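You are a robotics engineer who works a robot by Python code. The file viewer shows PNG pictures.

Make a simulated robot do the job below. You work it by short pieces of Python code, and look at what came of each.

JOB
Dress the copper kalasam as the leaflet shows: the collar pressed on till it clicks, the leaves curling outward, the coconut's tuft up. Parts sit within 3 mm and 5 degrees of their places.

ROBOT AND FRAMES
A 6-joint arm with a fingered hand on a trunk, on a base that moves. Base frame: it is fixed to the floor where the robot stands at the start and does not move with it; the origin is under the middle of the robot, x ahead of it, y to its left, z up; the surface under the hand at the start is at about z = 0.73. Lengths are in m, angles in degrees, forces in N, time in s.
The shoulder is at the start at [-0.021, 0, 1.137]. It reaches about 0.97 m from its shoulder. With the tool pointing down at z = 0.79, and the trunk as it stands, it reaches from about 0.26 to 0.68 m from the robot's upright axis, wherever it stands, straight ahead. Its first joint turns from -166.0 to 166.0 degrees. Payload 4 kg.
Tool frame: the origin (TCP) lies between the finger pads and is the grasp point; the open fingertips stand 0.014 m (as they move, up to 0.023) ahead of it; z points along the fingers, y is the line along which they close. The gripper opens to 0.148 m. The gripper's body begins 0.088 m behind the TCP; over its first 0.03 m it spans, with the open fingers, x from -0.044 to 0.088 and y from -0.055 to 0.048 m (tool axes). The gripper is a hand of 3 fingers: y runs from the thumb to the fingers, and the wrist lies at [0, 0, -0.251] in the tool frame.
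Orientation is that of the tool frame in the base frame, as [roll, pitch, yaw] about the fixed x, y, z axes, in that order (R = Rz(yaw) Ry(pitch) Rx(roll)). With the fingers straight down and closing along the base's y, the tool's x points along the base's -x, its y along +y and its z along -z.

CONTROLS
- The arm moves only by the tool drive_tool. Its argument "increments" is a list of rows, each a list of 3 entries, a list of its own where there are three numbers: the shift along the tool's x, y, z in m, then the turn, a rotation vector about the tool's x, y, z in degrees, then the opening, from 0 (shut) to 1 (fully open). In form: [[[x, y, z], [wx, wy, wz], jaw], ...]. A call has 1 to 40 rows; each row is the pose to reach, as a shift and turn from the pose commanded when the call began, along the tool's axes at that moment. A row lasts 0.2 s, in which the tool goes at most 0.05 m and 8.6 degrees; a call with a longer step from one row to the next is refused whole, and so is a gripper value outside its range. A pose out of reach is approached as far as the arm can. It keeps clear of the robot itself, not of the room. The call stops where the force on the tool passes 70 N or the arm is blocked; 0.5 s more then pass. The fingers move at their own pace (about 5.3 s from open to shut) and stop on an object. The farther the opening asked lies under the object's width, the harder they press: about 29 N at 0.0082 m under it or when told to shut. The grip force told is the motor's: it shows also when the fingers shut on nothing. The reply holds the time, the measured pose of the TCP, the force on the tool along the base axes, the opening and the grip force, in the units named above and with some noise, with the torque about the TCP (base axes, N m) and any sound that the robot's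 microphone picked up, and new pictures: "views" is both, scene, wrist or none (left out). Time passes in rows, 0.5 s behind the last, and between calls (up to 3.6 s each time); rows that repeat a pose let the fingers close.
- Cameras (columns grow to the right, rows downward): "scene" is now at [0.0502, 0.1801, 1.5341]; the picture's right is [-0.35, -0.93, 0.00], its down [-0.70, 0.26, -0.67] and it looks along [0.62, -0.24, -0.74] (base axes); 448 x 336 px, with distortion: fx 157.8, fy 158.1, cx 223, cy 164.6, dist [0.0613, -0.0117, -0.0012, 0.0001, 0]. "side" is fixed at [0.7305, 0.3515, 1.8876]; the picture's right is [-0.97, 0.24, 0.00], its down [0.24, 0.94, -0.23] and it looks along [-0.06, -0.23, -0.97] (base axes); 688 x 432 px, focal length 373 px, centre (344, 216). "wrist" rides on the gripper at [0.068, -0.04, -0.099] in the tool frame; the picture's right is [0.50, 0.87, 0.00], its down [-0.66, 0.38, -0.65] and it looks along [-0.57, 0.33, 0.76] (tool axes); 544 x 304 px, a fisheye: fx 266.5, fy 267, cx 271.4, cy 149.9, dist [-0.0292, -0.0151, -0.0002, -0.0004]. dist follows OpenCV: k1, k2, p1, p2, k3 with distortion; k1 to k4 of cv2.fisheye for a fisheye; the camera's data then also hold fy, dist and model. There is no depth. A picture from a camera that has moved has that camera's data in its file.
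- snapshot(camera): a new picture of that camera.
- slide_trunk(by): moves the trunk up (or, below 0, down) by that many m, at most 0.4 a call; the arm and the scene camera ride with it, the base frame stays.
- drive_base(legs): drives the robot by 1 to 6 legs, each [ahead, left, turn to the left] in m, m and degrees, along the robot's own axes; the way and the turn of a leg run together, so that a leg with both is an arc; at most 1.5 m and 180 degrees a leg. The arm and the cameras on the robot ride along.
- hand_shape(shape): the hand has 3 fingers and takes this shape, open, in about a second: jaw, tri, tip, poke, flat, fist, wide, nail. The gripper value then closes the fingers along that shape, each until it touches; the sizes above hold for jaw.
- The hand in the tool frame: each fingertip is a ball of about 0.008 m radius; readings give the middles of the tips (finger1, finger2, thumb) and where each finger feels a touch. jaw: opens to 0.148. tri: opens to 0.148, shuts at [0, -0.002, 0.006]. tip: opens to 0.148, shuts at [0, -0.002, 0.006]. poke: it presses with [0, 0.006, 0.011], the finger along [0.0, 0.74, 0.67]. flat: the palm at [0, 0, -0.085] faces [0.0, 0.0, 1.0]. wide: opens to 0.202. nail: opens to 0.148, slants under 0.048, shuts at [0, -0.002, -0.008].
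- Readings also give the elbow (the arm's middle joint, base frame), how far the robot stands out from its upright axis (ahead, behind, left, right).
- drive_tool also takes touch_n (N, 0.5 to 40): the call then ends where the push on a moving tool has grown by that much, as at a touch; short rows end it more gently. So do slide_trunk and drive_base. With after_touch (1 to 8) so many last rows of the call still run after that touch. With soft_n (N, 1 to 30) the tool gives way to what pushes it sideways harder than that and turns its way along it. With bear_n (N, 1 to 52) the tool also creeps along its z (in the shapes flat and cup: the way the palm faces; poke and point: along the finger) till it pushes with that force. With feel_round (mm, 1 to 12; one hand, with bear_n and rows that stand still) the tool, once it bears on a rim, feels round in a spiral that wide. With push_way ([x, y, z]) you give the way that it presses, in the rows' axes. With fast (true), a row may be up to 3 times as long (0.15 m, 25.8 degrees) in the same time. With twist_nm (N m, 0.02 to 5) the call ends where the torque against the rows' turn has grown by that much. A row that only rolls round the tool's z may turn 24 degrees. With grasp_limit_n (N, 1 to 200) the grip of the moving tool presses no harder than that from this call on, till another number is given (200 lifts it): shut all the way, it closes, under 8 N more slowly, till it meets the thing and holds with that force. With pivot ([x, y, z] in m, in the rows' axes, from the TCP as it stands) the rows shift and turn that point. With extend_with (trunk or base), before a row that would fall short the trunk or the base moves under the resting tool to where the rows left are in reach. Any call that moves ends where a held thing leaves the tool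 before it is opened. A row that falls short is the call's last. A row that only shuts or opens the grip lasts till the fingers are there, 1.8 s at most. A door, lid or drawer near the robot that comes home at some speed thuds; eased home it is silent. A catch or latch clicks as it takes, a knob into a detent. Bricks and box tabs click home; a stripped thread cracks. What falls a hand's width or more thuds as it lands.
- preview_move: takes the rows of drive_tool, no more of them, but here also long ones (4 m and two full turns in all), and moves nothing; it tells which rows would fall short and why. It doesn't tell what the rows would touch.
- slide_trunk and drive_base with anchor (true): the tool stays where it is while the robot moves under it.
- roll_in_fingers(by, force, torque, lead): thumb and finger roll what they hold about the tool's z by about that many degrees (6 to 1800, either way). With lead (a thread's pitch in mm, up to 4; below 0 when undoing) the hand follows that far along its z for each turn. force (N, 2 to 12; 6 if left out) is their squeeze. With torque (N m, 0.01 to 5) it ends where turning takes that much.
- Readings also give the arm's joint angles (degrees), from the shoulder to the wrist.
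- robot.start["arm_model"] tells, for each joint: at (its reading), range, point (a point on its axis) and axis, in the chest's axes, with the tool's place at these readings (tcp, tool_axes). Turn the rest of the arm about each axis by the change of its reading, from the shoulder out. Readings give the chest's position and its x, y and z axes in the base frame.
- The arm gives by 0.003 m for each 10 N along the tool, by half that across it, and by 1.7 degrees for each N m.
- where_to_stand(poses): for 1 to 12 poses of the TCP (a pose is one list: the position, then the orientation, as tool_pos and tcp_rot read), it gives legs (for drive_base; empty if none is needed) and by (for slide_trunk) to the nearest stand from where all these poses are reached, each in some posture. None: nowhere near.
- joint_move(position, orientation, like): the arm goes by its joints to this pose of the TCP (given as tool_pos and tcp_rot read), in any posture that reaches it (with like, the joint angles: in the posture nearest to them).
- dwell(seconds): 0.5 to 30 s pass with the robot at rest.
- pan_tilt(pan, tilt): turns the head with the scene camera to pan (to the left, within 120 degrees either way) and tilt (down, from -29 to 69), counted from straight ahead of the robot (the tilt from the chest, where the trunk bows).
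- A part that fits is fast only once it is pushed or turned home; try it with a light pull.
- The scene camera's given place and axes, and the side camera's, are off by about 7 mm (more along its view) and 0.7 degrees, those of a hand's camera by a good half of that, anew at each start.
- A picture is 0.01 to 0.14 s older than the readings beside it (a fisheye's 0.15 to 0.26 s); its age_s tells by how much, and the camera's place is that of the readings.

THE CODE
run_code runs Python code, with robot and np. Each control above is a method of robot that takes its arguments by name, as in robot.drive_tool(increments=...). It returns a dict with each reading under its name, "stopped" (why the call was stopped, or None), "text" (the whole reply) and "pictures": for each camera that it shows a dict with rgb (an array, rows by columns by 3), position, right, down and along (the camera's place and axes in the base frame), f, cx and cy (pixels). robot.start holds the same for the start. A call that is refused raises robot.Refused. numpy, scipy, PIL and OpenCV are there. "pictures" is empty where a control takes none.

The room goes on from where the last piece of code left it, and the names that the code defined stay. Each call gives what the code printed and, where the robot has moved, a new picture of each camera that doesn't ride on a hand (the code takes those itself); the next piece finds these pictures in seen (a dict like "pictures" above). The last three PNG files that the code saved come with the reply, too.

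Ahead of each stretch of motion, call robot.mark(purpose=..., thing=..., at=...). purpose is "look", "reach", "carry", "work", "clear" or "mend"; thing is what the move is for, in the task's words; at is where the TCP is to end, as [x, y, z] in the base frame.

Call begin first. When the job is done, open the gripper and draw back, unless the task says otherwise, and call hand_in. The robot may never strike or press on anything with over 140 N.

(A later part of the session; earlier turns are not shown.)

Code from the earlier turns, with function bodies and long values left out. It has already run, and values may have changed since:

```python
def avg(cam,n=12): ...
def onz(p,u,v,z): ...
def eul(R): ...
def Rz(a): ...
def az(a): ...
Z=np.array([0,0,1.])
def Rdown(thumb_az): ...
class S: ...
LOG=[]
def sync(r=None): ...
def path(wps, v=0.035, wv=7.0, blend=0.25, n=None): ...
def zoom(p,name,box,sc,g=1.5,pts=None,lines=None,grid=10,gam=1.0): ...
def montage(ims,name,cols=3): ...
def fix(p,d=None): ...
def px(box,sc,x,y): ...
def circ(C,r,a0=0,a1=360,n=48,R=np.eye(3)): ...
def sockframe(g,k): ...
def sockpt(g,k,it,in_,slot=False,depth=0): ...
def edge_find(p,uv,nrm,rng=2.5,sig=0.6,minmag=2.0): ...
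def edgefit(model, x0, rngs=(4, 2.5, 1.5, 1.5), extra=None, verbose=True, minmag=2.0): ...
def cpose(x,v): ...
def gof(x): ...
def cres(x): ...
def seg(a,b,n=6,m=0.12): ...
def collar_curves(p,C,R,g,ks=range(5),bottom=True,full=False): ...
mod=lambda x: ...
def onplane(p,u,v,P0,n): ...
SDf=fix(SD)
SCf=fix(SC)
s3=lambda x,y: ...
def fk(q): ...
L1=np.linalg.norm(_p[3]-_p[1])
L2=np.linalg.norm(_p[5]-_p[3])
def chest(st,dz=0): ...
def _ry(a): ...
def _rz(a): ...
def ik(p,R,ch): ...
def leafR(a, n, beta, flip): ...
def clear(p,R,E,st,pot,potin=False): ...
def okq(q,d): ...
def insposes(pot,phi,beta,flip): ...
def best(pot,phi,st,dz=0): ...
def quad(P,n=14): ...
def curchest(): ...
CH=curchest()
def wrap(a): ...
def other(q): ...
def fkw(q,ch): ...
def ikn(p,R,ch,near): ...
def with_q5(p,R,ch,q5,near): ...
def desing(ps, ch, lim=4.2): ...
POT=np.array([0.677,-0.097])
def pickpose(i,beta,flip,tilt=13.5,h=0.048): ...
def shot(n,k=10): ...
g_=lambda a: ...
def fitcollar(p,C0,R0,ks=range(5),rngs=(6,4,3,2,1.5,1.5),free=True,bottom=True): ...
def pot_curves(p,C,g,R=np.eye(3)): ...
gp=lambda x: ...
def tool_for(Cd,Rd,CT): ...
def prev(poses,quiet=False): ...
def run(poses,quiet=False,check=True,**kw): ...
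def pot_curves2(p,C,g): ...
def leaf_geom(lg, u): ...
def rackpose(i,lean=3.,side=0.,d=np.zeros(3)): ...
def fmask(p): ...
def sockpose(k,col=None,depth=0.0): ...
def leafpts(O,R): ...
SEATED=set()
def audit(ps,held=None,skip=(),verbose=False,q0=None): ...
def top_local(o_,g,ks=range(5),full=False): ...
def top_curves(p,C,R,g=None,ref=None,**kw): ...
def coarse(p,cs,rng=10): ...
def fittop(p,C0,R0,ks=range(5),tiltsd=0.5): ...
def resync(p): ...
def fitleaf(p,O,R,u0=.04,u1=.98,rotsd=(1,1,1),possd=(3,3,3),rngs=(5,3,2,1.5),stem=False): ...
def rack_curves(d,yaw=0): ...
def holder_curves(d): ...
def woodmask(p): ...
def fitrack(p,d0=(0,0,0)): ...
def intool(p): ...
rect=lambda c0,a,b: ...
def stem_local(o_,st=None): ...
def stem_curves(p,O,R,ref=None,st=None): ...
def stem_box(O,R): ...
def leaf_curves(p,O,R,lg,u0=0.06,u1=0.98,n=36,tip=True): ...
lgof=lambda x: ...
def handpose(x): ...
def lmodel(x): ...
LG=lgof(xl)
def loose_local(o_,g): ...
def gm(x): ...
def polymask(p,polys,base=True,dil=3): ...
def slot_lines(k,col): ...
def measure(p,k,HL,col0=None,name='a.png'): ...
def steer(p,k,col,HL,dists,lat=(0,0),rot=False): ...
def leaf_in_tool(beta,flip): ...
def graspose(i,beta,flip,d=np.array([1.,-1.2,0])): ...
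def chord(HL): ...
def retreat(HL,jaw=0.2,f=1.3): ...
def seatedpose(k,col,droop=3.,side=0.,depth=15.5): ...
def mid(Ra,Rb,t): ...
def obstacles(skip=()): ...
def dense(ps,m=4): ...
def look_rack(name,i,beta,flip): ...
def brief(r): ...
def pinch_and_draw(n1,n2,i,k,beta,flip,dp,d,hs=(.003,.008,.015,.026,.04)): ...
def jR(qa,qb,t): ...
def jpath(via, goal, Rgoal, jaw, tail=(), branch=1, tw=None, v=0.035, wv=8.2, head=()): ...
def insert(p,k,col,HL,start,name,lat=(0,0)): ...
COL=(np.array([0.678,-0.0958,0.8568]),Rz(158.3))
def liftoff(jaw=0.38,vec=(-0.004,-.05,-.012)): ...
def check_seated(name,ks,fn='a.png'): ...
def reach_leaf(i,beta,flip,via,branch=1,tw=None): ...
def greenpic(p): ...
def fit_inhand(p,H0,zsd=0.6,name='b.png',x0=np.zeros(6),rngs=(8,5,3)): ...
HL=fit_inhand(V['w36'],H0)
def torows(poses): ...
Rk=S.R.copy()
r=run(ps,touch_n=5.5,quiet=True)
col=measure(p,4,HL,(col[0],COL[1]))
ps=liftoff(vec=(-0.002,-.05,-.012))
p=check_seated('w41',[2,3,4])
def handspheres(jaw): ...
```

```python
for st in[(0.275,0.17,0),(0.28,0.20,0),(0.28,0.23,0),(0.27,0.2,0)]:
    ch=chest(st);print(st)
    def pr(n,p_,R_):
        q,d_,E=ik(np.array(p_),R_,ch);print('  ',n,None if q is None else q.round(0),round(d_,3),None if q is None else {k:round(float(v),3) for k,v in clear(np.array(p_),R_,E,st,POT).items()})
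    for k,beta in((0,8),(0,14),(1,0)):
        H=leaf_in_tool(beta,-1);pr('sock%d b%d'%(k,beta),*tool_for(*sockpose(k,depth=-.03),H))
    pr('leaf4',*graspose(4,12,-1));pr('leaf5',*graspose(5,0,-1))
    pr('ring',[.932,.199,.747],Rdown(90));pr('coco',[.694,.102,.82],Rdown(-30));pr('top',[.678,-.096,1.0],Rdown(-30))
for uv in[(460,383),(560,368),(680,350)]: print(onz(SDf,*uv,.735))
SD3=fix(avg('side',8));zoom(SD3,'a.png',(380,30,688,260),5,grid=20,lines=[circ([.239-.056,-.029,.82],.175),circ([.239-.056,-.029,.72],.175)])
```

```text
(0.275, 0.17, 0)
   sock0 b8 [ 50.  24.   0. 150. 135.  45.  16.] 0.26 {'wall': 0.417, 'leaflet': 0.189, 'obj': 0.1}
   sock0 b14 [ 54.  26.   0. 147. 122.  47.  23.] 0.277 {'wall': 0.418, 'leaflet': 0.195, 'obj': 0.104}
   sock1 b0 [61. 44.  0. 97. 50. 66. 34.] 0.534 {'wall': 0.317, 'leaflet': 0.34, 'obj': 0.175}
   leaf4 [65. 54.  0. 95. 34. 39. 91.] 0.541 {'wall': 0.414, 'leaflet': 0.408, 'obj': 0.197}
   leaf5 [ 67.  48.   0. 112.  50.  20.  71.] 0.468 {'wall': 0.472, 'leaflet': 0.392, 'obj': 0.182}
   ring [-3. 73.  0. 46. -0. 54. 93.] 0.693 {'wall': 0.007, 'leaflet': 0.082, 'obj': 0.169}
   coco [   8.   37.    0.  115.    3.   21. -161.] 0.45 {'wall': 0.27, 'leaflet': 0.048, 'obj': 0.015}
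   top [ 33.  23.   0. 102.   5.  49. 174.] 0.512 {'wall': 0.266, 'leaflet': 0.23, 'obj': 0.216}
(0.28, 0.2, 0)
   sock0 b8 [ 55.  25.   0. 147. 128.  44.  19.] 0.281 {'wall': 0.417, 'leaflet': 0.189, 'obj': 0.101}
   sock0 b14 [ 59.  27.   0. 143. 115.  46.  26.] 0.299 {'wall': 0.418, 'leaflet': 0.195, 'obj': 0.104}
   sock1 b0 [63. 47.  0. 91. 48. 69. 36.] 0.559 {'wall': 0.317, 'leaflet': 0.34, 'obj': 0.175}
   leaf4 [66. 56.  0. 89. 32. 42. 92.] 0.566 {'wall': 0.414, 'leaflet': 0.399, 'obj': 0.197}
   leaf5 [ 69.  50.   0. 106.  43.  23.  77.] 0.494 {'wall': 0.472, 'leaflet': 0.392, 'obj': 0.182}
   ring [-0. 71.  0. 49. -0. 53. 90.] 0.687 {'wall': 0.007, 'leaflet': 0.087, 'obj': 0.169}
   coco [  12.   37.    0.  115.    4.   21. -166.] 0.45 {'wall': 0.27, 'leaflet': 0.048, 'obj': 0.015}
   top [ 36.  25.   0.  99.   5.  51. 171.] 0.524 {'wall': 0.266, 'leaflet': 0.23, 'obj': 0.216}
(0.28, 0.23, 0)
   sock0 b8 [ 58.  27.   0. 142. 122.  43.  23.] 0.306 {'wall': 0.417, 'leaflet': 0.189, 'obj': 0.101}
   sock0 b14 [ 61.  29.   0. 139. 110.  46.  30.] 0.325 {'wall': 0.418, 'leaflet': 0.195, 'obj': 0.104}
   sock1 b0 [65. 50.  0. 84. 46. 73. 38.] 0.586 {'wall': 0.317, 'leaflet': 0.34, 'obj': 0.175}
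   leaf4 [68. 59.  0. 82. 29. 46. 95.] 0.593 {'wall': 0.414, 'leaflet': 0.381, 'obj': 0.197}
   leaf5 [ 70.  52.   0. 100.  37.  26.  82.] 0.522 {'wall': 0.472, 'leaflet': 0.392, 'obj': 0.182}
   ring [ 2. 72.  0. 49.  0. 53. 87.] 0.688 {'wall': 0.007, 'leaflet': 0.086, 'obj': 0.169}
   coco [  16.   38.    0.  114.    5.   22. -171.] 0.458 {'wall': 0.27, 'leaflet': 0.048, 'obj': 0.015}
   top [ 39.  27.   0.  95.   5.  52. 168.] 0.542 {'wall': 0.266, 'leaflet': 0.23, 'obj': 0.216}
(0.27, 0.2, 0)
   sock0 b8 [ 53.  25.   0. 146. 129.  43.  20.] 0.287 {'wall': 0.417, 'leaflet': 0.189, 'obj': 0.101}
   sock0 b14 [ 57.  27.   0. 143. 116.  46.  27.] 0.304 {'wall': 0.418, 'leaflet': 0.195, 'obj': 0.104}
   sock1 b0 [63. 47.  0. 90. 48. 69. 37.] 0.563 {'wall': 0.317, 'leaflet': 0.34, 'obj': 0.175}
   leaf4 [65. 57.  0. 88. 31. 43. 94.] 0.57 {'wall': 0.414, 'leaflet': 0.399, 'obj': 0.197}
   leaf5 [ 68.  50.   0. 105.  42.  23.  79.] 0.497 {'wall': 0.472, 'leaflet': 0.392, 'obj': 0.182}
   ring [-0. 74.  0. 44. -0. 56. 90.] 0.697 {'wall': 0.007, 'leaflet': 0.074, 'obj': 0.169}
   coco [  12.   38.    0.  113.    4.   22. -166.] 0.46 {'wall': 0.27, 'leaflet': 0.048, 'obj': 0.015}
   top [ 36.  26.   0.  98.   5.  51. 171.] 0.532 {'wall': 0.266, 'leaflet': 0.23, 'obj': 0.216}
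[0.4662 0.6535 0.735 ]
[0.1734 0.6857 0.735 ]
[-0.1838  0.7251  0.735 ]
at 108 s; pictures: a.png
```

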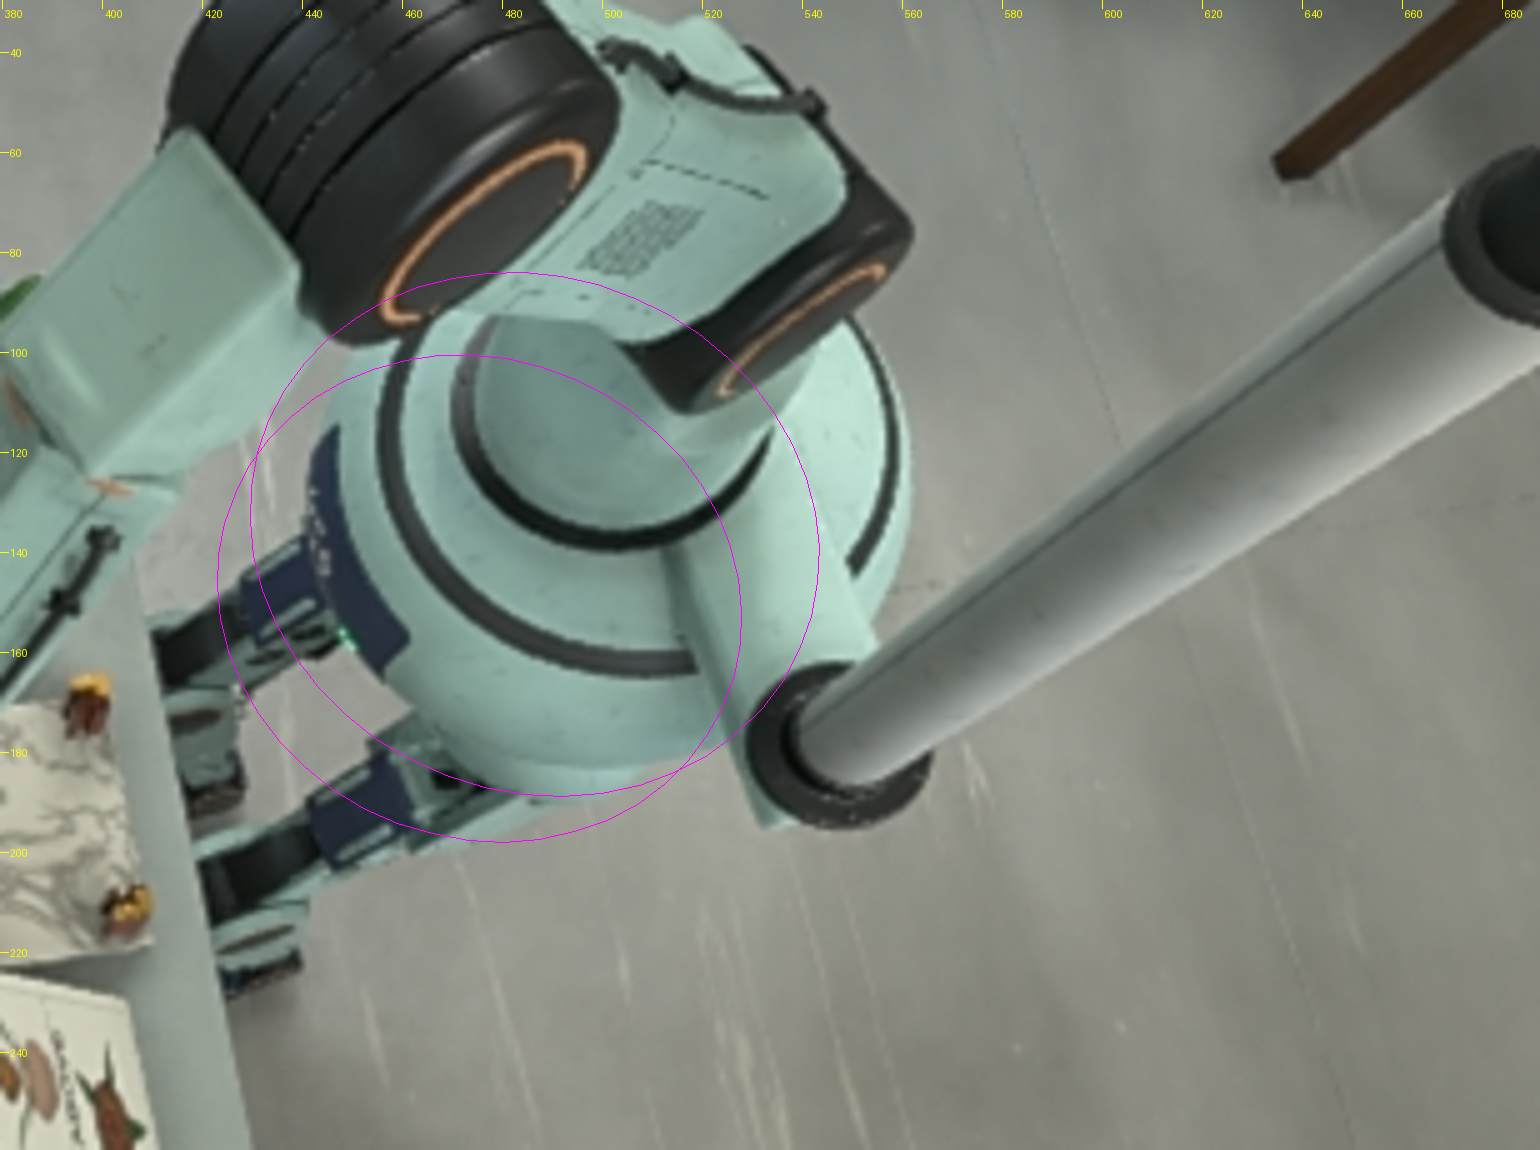

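```python
import inspect
sd=fix(avg('side'));zoom(sd,'a.png',(200,30,560,330),4,grid=20)
print(S.r['text'])
```

```text
t: 107.8
tool_pos: [0.6751, -0.0537, 0.927]
tcp_rot: [-139.0, 3.7, 179.5]
contact_force: [0.0, 0.3, -0.1]
wrist_torque: [0.0, 0.02, 0.02]
grip_width: 0.0568
grip_force: 0.1
shape: jaw
fingertips: [[0.0313, 0.0178, 0.0061], [-0.0315, 0.018, 0.0061], [-0.0003, -0.0362, 0.0063]]
joint angles: [-17.8, 33.4, 0.0, 111.4, -54.1, 55.5, -28.0]
elbow: [0.4782, 0.0396, 1.3961]
joints allow a turn about the tool's z of: [200.0, -140.0]
trunk travel left (down, up): [-0.285, 0.031]
robot x, y, heading: [0.2391, -0.0289, -0.1]
stands out: [0.504, 0.269, 0.355, 0.26]
chest position: [0.1872, -0.031, 1.1417]
chest axes: [[0.9928, -0.0042, -0.1199], [0.0042, 1.0, 0.0], [0.1199, -0.0005, 0.9928]]
head pan, tilt: [-20.8, 48.1]
at 108 s; pictures: a.png
```

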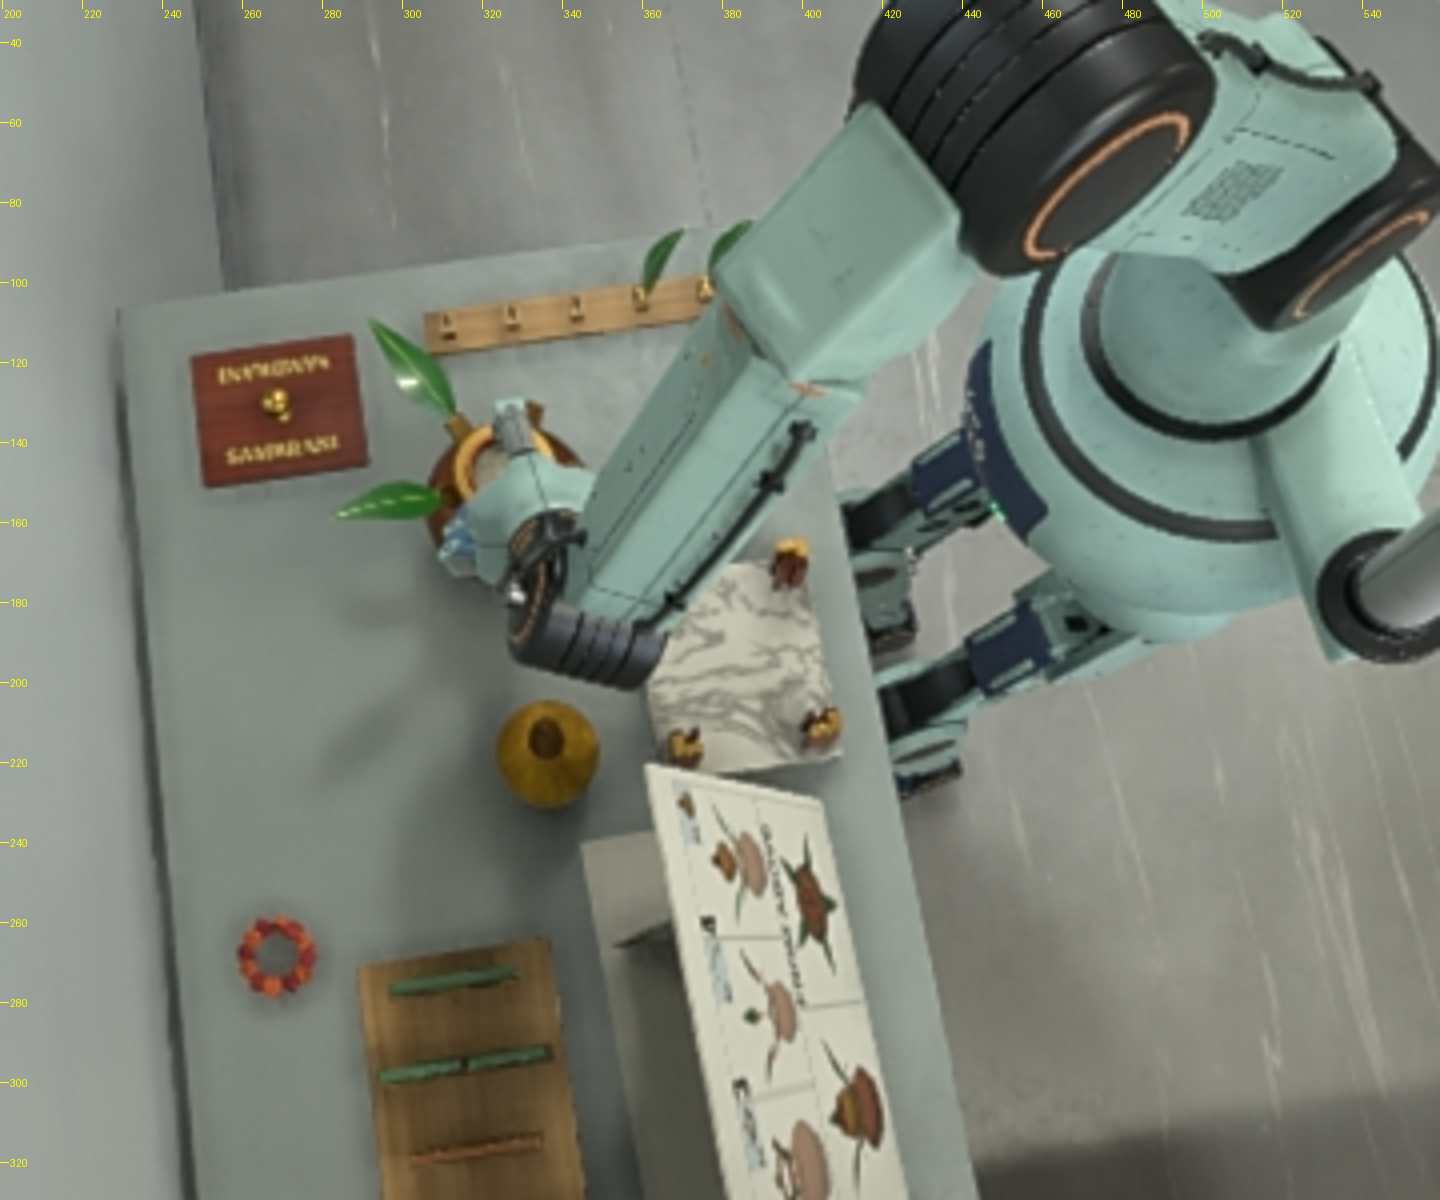

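```python
audit([(S.p,S.R,S.jaw)])
for st in [(0.268,0.226,0),(0.28,0.226,0),(0.268,0.21,0),(0.268,0.226,-5.7)]:
    ch=chest(st);print(st)
    print(' now',ik(S.p,S.R,ch)[0].round(0))
    for i,k,beta in [(4,0,10),(4,0,14),(5,1,0)]:
        H=leaf_in_tool(beta,-1)
        a=ik(*graspose(i,beta,-1),ch);print('  grasp',i,beta,a[0].round(0),round(a[1],3),end=' | ')
        for dep in(-0.025,0.016):
            b=ik(*tool_for(*sockpose(k,depth=dep),H),ch);print(b[0].round(0),round(b[1],3),end=' ')
        print()
print(robot.start['arm_model'])
montage([zoom(SCf,None,(0,0,448,336),2,grid=40),zoom(fix(avg('scene')),None,(0,0,448,336),2,grid=40)],'a.png',2)
```

```text
rows 1 max step [0. 0. 0. 0. 0. 0. 0.] min [-18.  33.   0. 111. -54.  55. -28.] max [-18.  34.   0. 111. -54.  56. -28.] end [-18.  34.   0. 111. -54.  55. -28.]
close: [('hand', 'S4', 27, 0), ('hand', 'S3', 40, 0)]
(0.268, 0.226, 0)
 now [ 15.  30.   0. 119. -79.  38. -33.]
  grasp 4 10 [66. 58.  0. 84. 30. 43. 95.] 0.586 | [ 57.  28.   0. 140. 120.  43.  25.] 0.318 [ 54.  34.   0. 136. 125.  44.  23.] 0.344 
  grasp 4 14 [67. 60.  0. 80. 29. 49. 96.] 0.602 | [ 59.  29.   0. 138. 112.  45.  30.] 0.33 [ 56.  36.   0. 133. 117.  45.  28.] 0.356 
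  grasp 5 0 [ 69.  52.   0. 100.  37.  26.  83.] 0.522 | [63. 50.  0. 84. 47. 72. 38.] 0.586 [61. 52.  0. 86. 49. 68. 37.] 0.579 
(0.28, 0.226, 0)
 now [ 16.  29.   0. 121. -81.  37. -30.]
  grasp 4 10 [67. 58.  0. 85. 30. 43. 94.] 0.582 | [ 58.  28.   0. 141. 119.  44.  24.] 0.311 [ 55.  34.   0. 137. 124.  44.  22.] 0.337 
  grasp 4 14 [68. 60.  0. 81. 29. 49. 95.] 0.598 | [ 61.  29.   0. 139. 111.  46.  29.] 0.324 [ 57.  36.   0. 134. 116.  46.  27.] 0.35 
  grasp 5 0 [ 70.  52.   0. 101.  38.  25.  81.] 0.518 | [64. 50.  0. 85. 46. 72. 37.] 0.581 [62. 52.  0. 87. 49. 68. 35.] 0.574 
(0.268, 0.21, 0)
 now [ 13.  30.   0. 119. -78.  39. -32.]
  grasp 4 10 [65. 57.  0. 88. 31. 41. 94.] 0.572 | [ 55.  27.   0. 143. 124.  44.  23.] 0.304 [ 52.  34.   0. 138. 128.  44.  21.] 0.331 
  grasp 4 14 [66. 59.  0. 84. 30. 47. 95.] 0.588 | [ 57.  28.   0. 140. 115.  45.  28.] 0.317 [ 54.  35.   0. 136. 120.  46.  26.] 0.343 
  grasp 5 0 [ 68.  51.   0. 103.  40.  24.  81.] 0.507 | [62. 48.  0. 88. 48. 70. 37.] 0.572 [60. 51.  0. 89. 50. 66. 35.] 0.566 
(0.268, 0.226, -5.7)
 now [ 10.  30.   0. 118. -79.  38. -33.]
  grasp 4 10 [60. 58.  0. 84. 29. 43. 96.] 0.588 | [ 51.  28.   0. 140. 120.  43.  25.] 0.319 [ 48.  34.   0. 135. 125.  43.  23.] 0.345 
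  grasp 4 14 [61. 60.  0. 79. 28. 49. 96.] 0.604 | [ 53.  29.   0. 138. 112.  45.  31.] 0.332 [ 50.  35.   0. 133. 117.  45.  28.] 0.358 
  grasp 5 0 [63. 52.  0. 99. 36. 26. 84.] 0.524 | [58. 50.  0. 84. 46. 72. 39.] 0.588 [55. 52.  0. 85. 49. 68. 37.] 0.581 
{'at': [14.08, 12.94, 0.0, 102.28, 1.97, 58.11, -105.02], 'range': [[-164.0, 164.0], [-84.0, 118.0], [0.0, 0.0], [2.0, 147.0], [-164.0, 164.0], [-115.0, 115.0], [-172.0, 172.0]], 'point': [[0.03, 0.0, -0.1675], [0.03, 0.0, 0.0], [0.0544, -0.0061, 0.1095], [0.1473, -0.0294, 0.3564], [0.26, -0.0577, 0.3436], [0.4663, -0.1094, 0.2435], [0.4747, -0.1094, 0.174]], 'axis': [[0.0, 0.0, -1.0], [0.2432, 0.97, 0.0], [0.0, 0.0, 0.0], [0.2432, 0.97, 0.0], [0.8775, -0.22, -0.4262], [0.2572, 0.9659, 0.031], [0.1199, 0.0, -0.9928]], 'slides': [False, False, False, False, False, False, False], 'tcp': [0.4963, -0.1094, -0.0054], 'tool_axes': [[-0.9928, -0.0001, -0.1199], [-0.0001, 1.0, -0.0001], [0.1199, 0.0, -0.9928]]}
at 108 s; pictures: a.png
```

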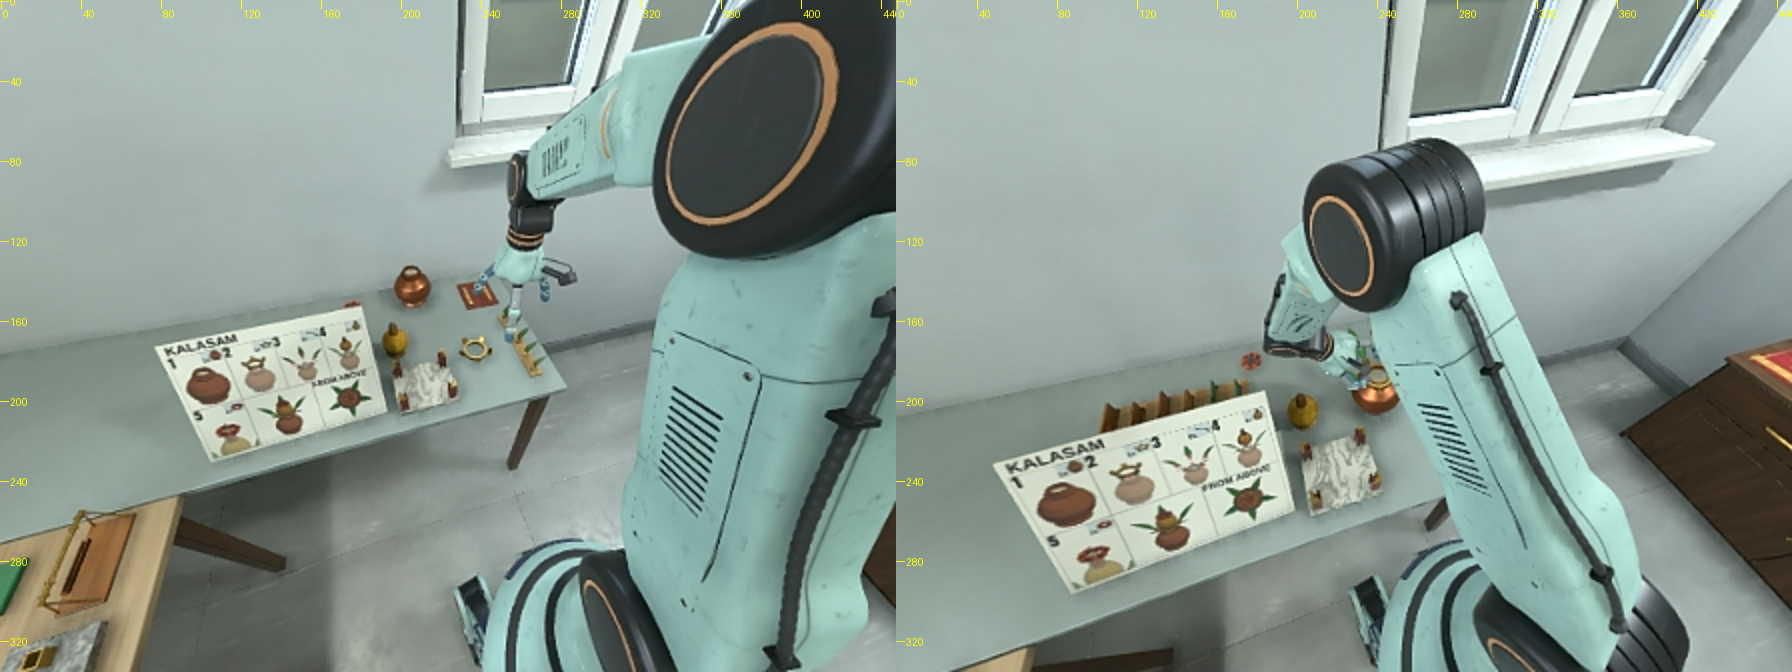

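```python
print(L1,L2)
BETA4=12
pg,Rg=graspose(4,BETA4,-1);print(pg,eul(Rg))
pm=np.array([0.625,-0.135,0.975]);Rmid=mid(S.R,Rg,0.35)
ps=path([(S.p+[-.012,-.025,.025],mid(S.R,Rmid,.3),0.34),(pm,Rmid,0.3)],v=0.03)
q=audit(dense(ps))
for t in (0,.25,.5,.75,1): print(ik(pm,Rmid,chest((0.239+.039*t,-0.029+.255*t,0)))[0].round(0))
print(pm-.251*Rmid[:,2])
```

```text
0.37635702464548204 0.3477173425275725
[ 0.5179 -0.266   0.7818] [-169.9854   11.8223  -93.4469]
rows 24 max step [1. 1. 0. 1. 1. 2. 2.] min [-18.  11.   0. 111. -67.  27. -59.] max [ -0.  33.   0. 135. -54.  56. -28.] end [ -0.  11.   0. 135. -67.  27. -59.]
close: [('hand', 'S4', 29, 0)]
[  0.  11.   0. 135. -67.  27. -59.]
[ 11.  10.   0. 136. -73.  21. -63.]
[ 22.  12.   0. 134. -76.  15. -69.]
[ 32.  14.   0. 131. -72.  10. -82.]
[  41.   18.    0.  125.  -48.    6. -113.]
[ 0.5602 -0.0309  1.194 ]
at 108 s; pictures: none, as the robot has not moved
```

```python
chN=chest((0.278,0.226,0));qa=ik(S.p,S.R,chN)[0];qb=ik(pg+Z*.05,Rg,chN)[0]
pj,Rmid,_=fkw(qa+(qb-qa)*.3,chN);print(pj,eul(Rmid))
pm=np.array([0.635,-0.125,0.97])
ps=path([(S.p+[-.008,-.022,.022],mid(S.R,Rmid,.3),0.34),(pm,Rmid,0.3)],v=0.03)
q=audit(dense(ps))
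for t in (0,.25,.5,.75,1): print(ik(pm,Rmid,chest((0.239+.039*t,-0.029+.255*t,0)))[0].round(0))
print(pm-.251*Rmid[:,2]);audit([ps[-1]])
for th in (180,150,120,210,240,270): print(th,ik(np.array([.932,.199,.75]),Rdown(th),chN)[:2])
```

```text
[ 0.5849 -0.1341  0.8878] [-158.799    25.4909   96.9554]
rows 52 max step [0. 0. 0. 0. 1. 0. 1.] min [-18.  28.   0. 105. -54.  56. -28.] max [ -2.  34.   0. 111. -29.  64.  18.] end [ -2.  28.   0. 105. -29.  64.  18.]
close: [('hand', 'S4', 28, 0), ('hand', 'S3', 40, 0)]
[ -2.  28.   0. 106. -29.  64.  18.]
[  6.  27.   0. 107. -32.  60.  14.]
[ 13.  27.   0. 107. -35.  57.   8.]
[ 21.  29.   0. 105. -37.  55.   2.]
[ 28.  31.   0. 101. -38.  53.  -4.]
[ 0.7129 -0.014   1.1812]
rows 1 max step [16.  5.  0.  6. 25.  8. 46.] min [-18.  28.   0. 105. -54.  56. -28.] max [ -2.  33.   0. 111. -29.  64.  18.] end [ -2.  28.   0. 105. -29.  64.  18.]
close: []
180 (array([ 2.1113, 71.5729,  0.    , 47.9534,  0.3086, 53.5861, -2.2773]), np.float64(0.6889301673130965))
150 (array([ 2.1113, 71.5729,  0.    , 47.9534,  0.3054, 53.5893, 27.7246]), np.float64(0.6889301673130965))
120 (array([ 2.1113, 71.5729,  0.    , 47.9534,  0.3046, 53.5934, 57.7251]), np.float64(0.6889301673130965))
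210 (array([  2.1113,  71.5729,   0.    ,  47.9534,   0.3134,  53.5846,
       -32.2802]), np.float64(0.6889301673130965))
240 (array([  2.1113,  71.5729,   0.    ,  47.9534,   0.3185,  53.5852,
       -62.2832]), np.float64(0.6889301673130965))
270 (array([  2.1113,  71.5729,   0.    ,  47.9534,   0.3225,  53.5878,
       -92.2856]), np.float64(0.6889301673130965))
at 108 s; pictures: none, as the robot has not moved
```

```python
ps=path([(S.p+[-.008,-.022,.022],mid(S.R,Rmid,.3),0.34),(pm,Rmid,0.3)],v=0.03,wv=8.2)
robot.mark(purpose='reach',thing='leaf',at=list(map(float,pg)))
brief(run(ps,quiet=True))
r=robot.drive_base(legs=[[0.039,0.255,0.0]],anchor=True);LOG.append(r);print(r['text']);sync(r)
p=shot('w42');resync(p);CH=curchest()
zoom(p,'a.png',(0,0,544,304),3,grid=20,g=2,gam=.8,lines=sum([leaf_curves(p,*seatedpose(k,COL,4.2),LG) for k in SEATED],[])+top_curves(p,*COL)+rack_curves(np.array([1.,-1.2,0])))
```

```text
meas-cmd mm [-1.9 -1.   0.3] rot [ 0.04 -0.45 -0.14]
{'t': 110.7, 'stopped': None, 'contact_force': [0.4, 0.1, 0.5], 'grip_width': 0.0447, 'grip_force': 0.1, 'fingertips': [[0.027, 0.0151, 0.0059], [-0.0254, 0.0141, 0.006], [0.0007, -0.0295, 0.0054]], 'touch': None, 'heard': None, 'joint angles': [-2.2, 27.7, 0.0, 106.0, -29.0, 63.4, 18.8]}
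t: 116.4
tool_pos: [0.6314, -0.1259, 0.9693]
tcp_rot: [-159.1, 25.5, 96.9]
contact_force: [0.6, 0.8, -0.6]
wrist_torque: [0.0, 0.0, 0.01]
grip_width: 0.0447
grip_force: 0.1
shape: jaw
fingertips: [[0.027, 0.0151, 0.0059], [-0.0254, 0.0141, 0.006], [0.0007, -0.0295, 0.0054]]
joint angles: [27.9, 30.6, 0.0, 101.9, -37.9, 52.2, -3.6]
elbow: [0.4877, 0.1171, 1.4141]
trunk travel left (down, up): [-0.285, 0.031]
robot x, y, heading: [0.2765, 0.2214, 0.1]
stands out: [0.483, 0.27, 0.356, 0.392]
chest position: [0.225, 0.2225, 1.1405]
chest axes: [[0.9928, -0.0042, -0.1198], [0.0042, 1.0, -0.0002], [0.1198, -0.0003, 0.9928]]
head pan, tilt: [-20.8, 48.1]
w42 tool [ 0.6321 -0.1252  0.9692] [-159.1421   25.547    96.94  ] -cmd [ 0.7  0.7 -0.1] [-0.04 -0.04  0.06]
at 116 s; pictures: scene, side, a.png
```

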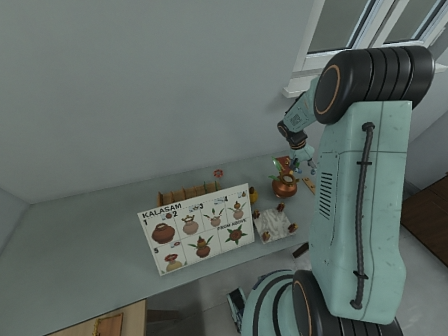

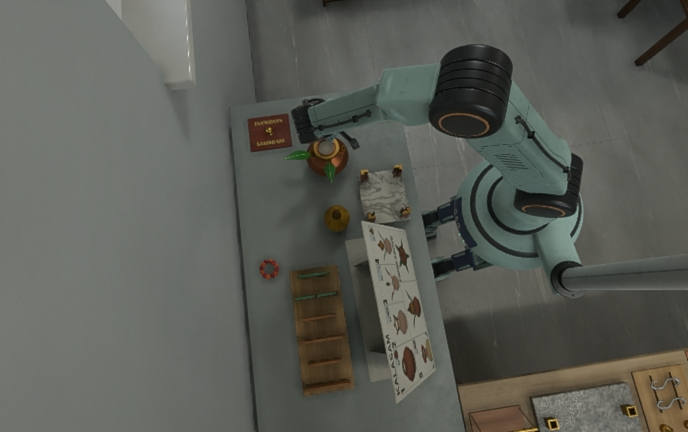

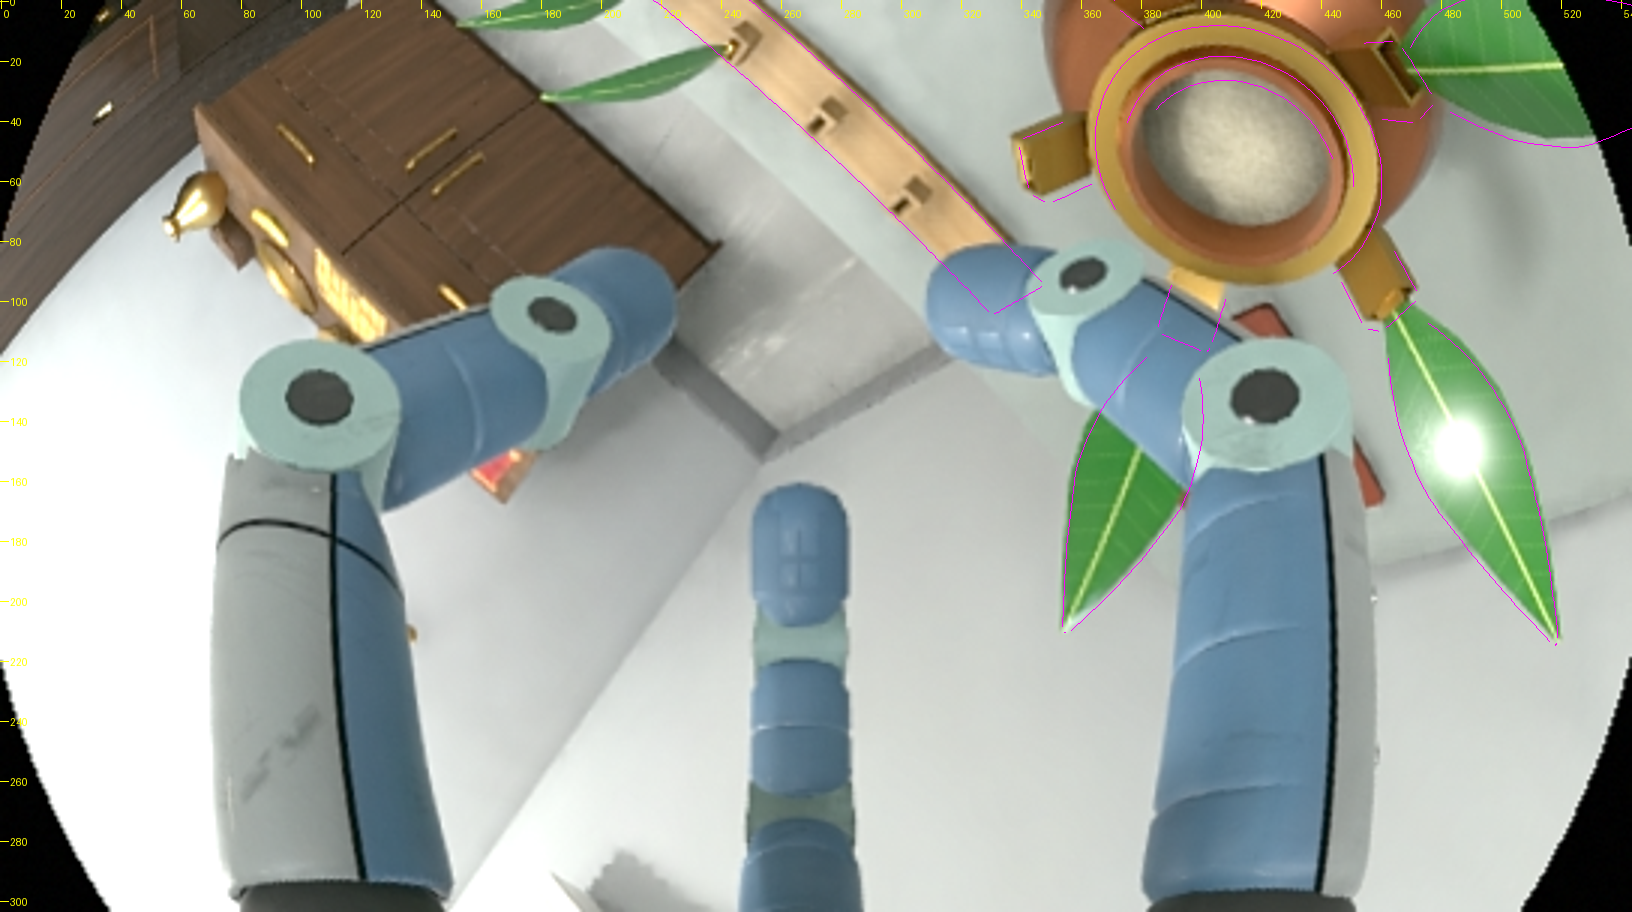

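```python
montage([zoom(p,None,(435,0,495,50),12,grid=5,g=2.5,gam=.7),zoom(p,None,(435,70,495,120),12,grid=5,g=2.5,gam=.7)],'a.png',2)
pg,ps=reach_leaf(4,BETA4,-1,[np.array([0.555,-0.245,0.965])]);audit(dense(ps));print(len(ps))
for a in ps[::3]: print(a[0],eul(a[1]).round(0),round(a[2],2))
```

```text
rows 112 max step [1. 1. 0. 1. 1. 1. 1.] min [ 28.  31.   0.  79. -38.  46.  -4.] max [ 70.  59.   0. 102.  29.  66.  95.] end [67. 59.  0. 83. 29. 46. 95.]
close: [('hand', 'L4', 3, 111), ('hand', 'L5', 24, 111), ('hand', 'table', 31, 111)]
28
[ 0.6287 -0.1323  0.9692] [-161.   26.   93.] 0.3
[ 0.6086 -0.1739  0.9688] [-168.   24.   66.] 0.29
[ 0.5888 -0.209   0.9678] [-174.   21.   41.] 0.28
[ 0.5693 -0.2338  0.9664] [-177.   17.   17.] 0.27
[ 0.55   -0.2469  0.9625] [-178.   14.   -7.] 0.26
[ 0.531  -0.2535  0.9497] [-177.   11.  -31.] 0.25
[ 0.5121 -0.2585  0.9256] [-175.    9.  -54.] 0.24
[ 0.4935 -0.2615  0.8943] [-172.   10.  -77.] 0.23
[ 0.4918 -0.2635  0.8465] [-170.   12.  -93.] 0.21
[ 0.5179 -0.266   0.7818] [-170.   12.  -93.] 0.17
at 116 s; pictures: a.png
```

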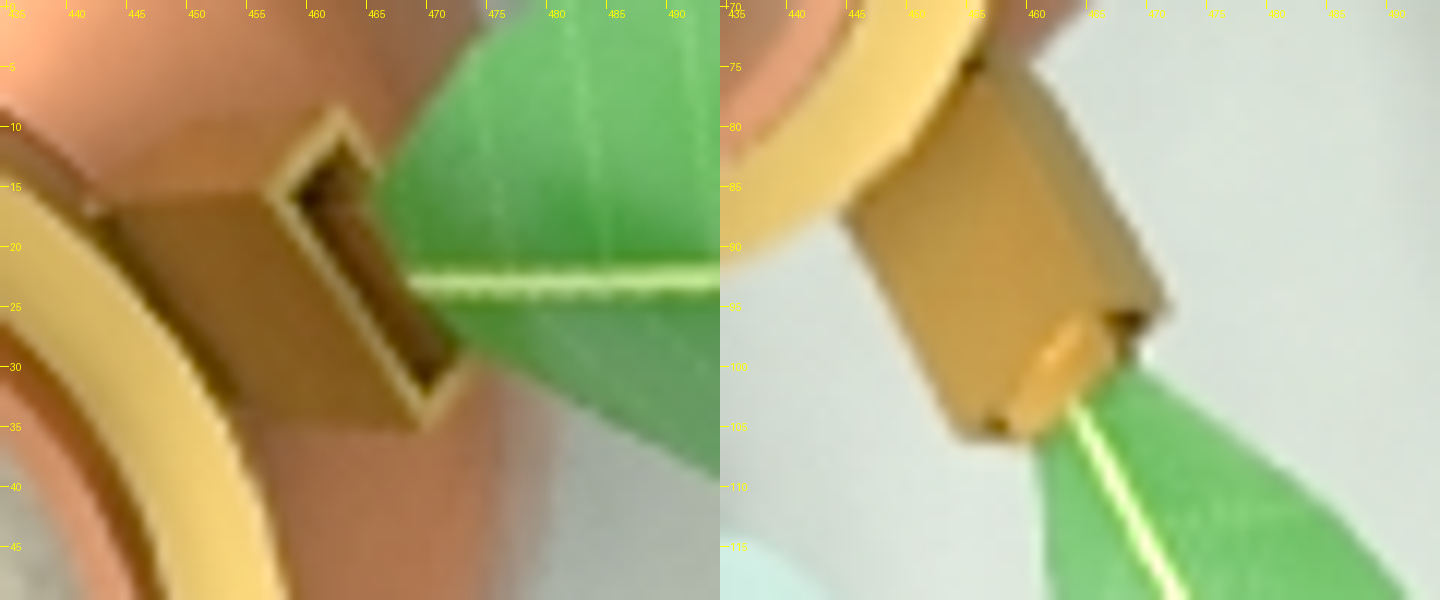

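```python
fmask(p);col=fittop(p,*COL);print(col[0],eul(col[1]))
x=edgefit(lambda x:[(p,leaf_curves(p,*rackpose(4,5.7,0,np.r_[x,0]),LG,.1,.98,50)+rack_curves(np.r_[x,0]))],[1,-1.2],rngs=(4,2.5,1.5));print(x)
for b in (8,10,12):
    pg,ps=reach_leaf(4,b,-1,[np.array([0.555,-0.245,0.955])]);audit(dense(ps))
    ps[-1]=(ps[-1][0],ps[-1][1],.2);audit([ps[-1]])
print([ (a[0]*1e3).round(0) for a in ps[-6:]])
```

```text
fit [674.88 -94.78 857.78   0.24   0.31   0.74] sd [0.06 0.07 0.19 0.22 0.2  0.09] n [226] med px 0.1
[ 0.6749 -0.0948  0.8578] [ -0.1125  -0.3806 159.0366]
fit [-0.27 -0.28] sd [0.11 0.09] n [206] med px 0.12
[-0.2746 -0.2794]
rows 112 max step [1. 1. 0. 1. 1. 1. 1.] min [ 28.  31.   0.  82. -38.  39.  -4.] max [ 70.  57.   0. 102.  30.  61.  94.] end [66. 57.  0. 87. 30. 39. 94.]
close: [('hand', 'L4', 3, 111), ('hand', 'L5', 24, 111), ('hand', 'table', 32, 111)]
rows 1 max step [38. 26.  0. 14. 68. 13. 98.] min [ 28.  31.   0.  87. -38.  39.  -4.] max [ 66.  57.   0. 102.  30.  52.  94.] end [66. 57.  0. 87. 30. 39. 94.]
close: [('hand', 'L4', 5, 0), ('hand', 'L5', 24, 0), ('hand', 'table', 31, 0)]
rows 112 max step [1. 1. 0. 1. 1. 1. 1.] min [ 28.  31.   0.  81. -38.  43.  -4.] max [ 70.  58.   0. 102.  30.  63.  94.] end [66. 58.  0. 85. 30. 43. 94.]
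close: [('hand', 'L4', 3, 111), ('hand', 'L5', 24, 111), ('hand', 'table', 31, 111)]
rows 1 max step [38. 27.  0. 17. 68. 10. 98.] min [ 28.  31.   0.  85. -38.  43.  -4.] max [ 66.  58.   0. 102.  30.  52.  94.] end [66. 58.  0. 85. 30. 43. 94.]
close: [('hand', 'L4', 5, 0), ('hand', 'L5', 24, 0), ('hand', 'table', 31, 0)]
rows 112 max step [1. 1. 0. 1. 1. 1. 1.] min [ 28.  31.   0.  80. -38.  46.  -4.] max [ 70.  59.   0. 102.  29.  65.  95.] end [67. 59.  0. 83. 29. 46. 95.]
close: [('hand', 'L4', 3, 111), ('hand', 'L5', 24, 111), ('hand', 'table', 31, 111)]
rows 1 max step [39. 28.  0. 19. 67.  7. 98.] min [ 28.  31.   0.  83. -38.  46.  -4.] max [ 67.  59.   0. 102.  29.  52.  95.] end [67. 59.  0. 83. 29. 46. 95.]
close: [('hand', 'L4', 5, 0), ('hand', 'L5', 24, 0), ('hand', 'table', 30, 0)]
[array([ 487., -262.,  881.]), array([ 484., -262.,  868.]), array([ 492., -264.,  847.]), array([ 504., -265.,  820.]), array([ 514., -266.,  793.]), array([ 518., -266.,  782.])]
at 116 s; pictures: none, as the robot has not moved
```

```python
COL=(np.array([0.6755,-0.0949,0.857]),Rz(158.5))
pg,ps=reach_leaf(4,BETA4,-1,[np.array([0.555,-0.245,0.955])]);off=np.array([-.0013,.001,0])
ps=[(a+off*(j+1)/len(ps),b,max(c,.185)) for j,(a,b,c) in enumerate(ps)]
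robot.mark(purpose='reach',thing='leaf',at=list(map(float,pg+off)))
brief(run(ps,quiet=True))
dp,d=look_rack('w43',4,BETA4,-1)
```

```text
meas-cmd mm [ 0.2  0.9 -0.6] rot [ 0.07 -0.09  0.13]
{'t': 122.6, 'stopped': None, 'contact_force': [0.2, 0.7, 0.0], 'grip_width': 0.0267, 'grip_force': 0.0, 'fingertips': [[0.0191, 0.0114, 0.0062], [-0.018, 0.011, 0.0056], [-0.0003, -0.0222, 0.0061]], 'touch': None, 'heard': None, 'joint angles': [66.8, 58.5, 0.0, 83.8, 29.6, 45.2, 94.1]}
w43 tool [ 0.5191 -0.2651  0.7813] [-169.8998   11.8295  -93.2484] -cmd [ 2.5 -0.  -0.4] [ 0.   -0.08  0.18]
fit [18.76 -4.54 -1.06  0.08] sd [0.35 0.3  0.37 0.06] n [63] med px 0.11
fit [18.82 -4.57  5.06  5.73 -4.25] sd [0.28 0.4  0.23 0.4  0.85] n [16] med px 0.25
correction [16.3418 -6.9477  5.3138] in tool [  4.7936 -17.5785  -3.4031]
at 123 s; pictures: scene, side, a.png
```

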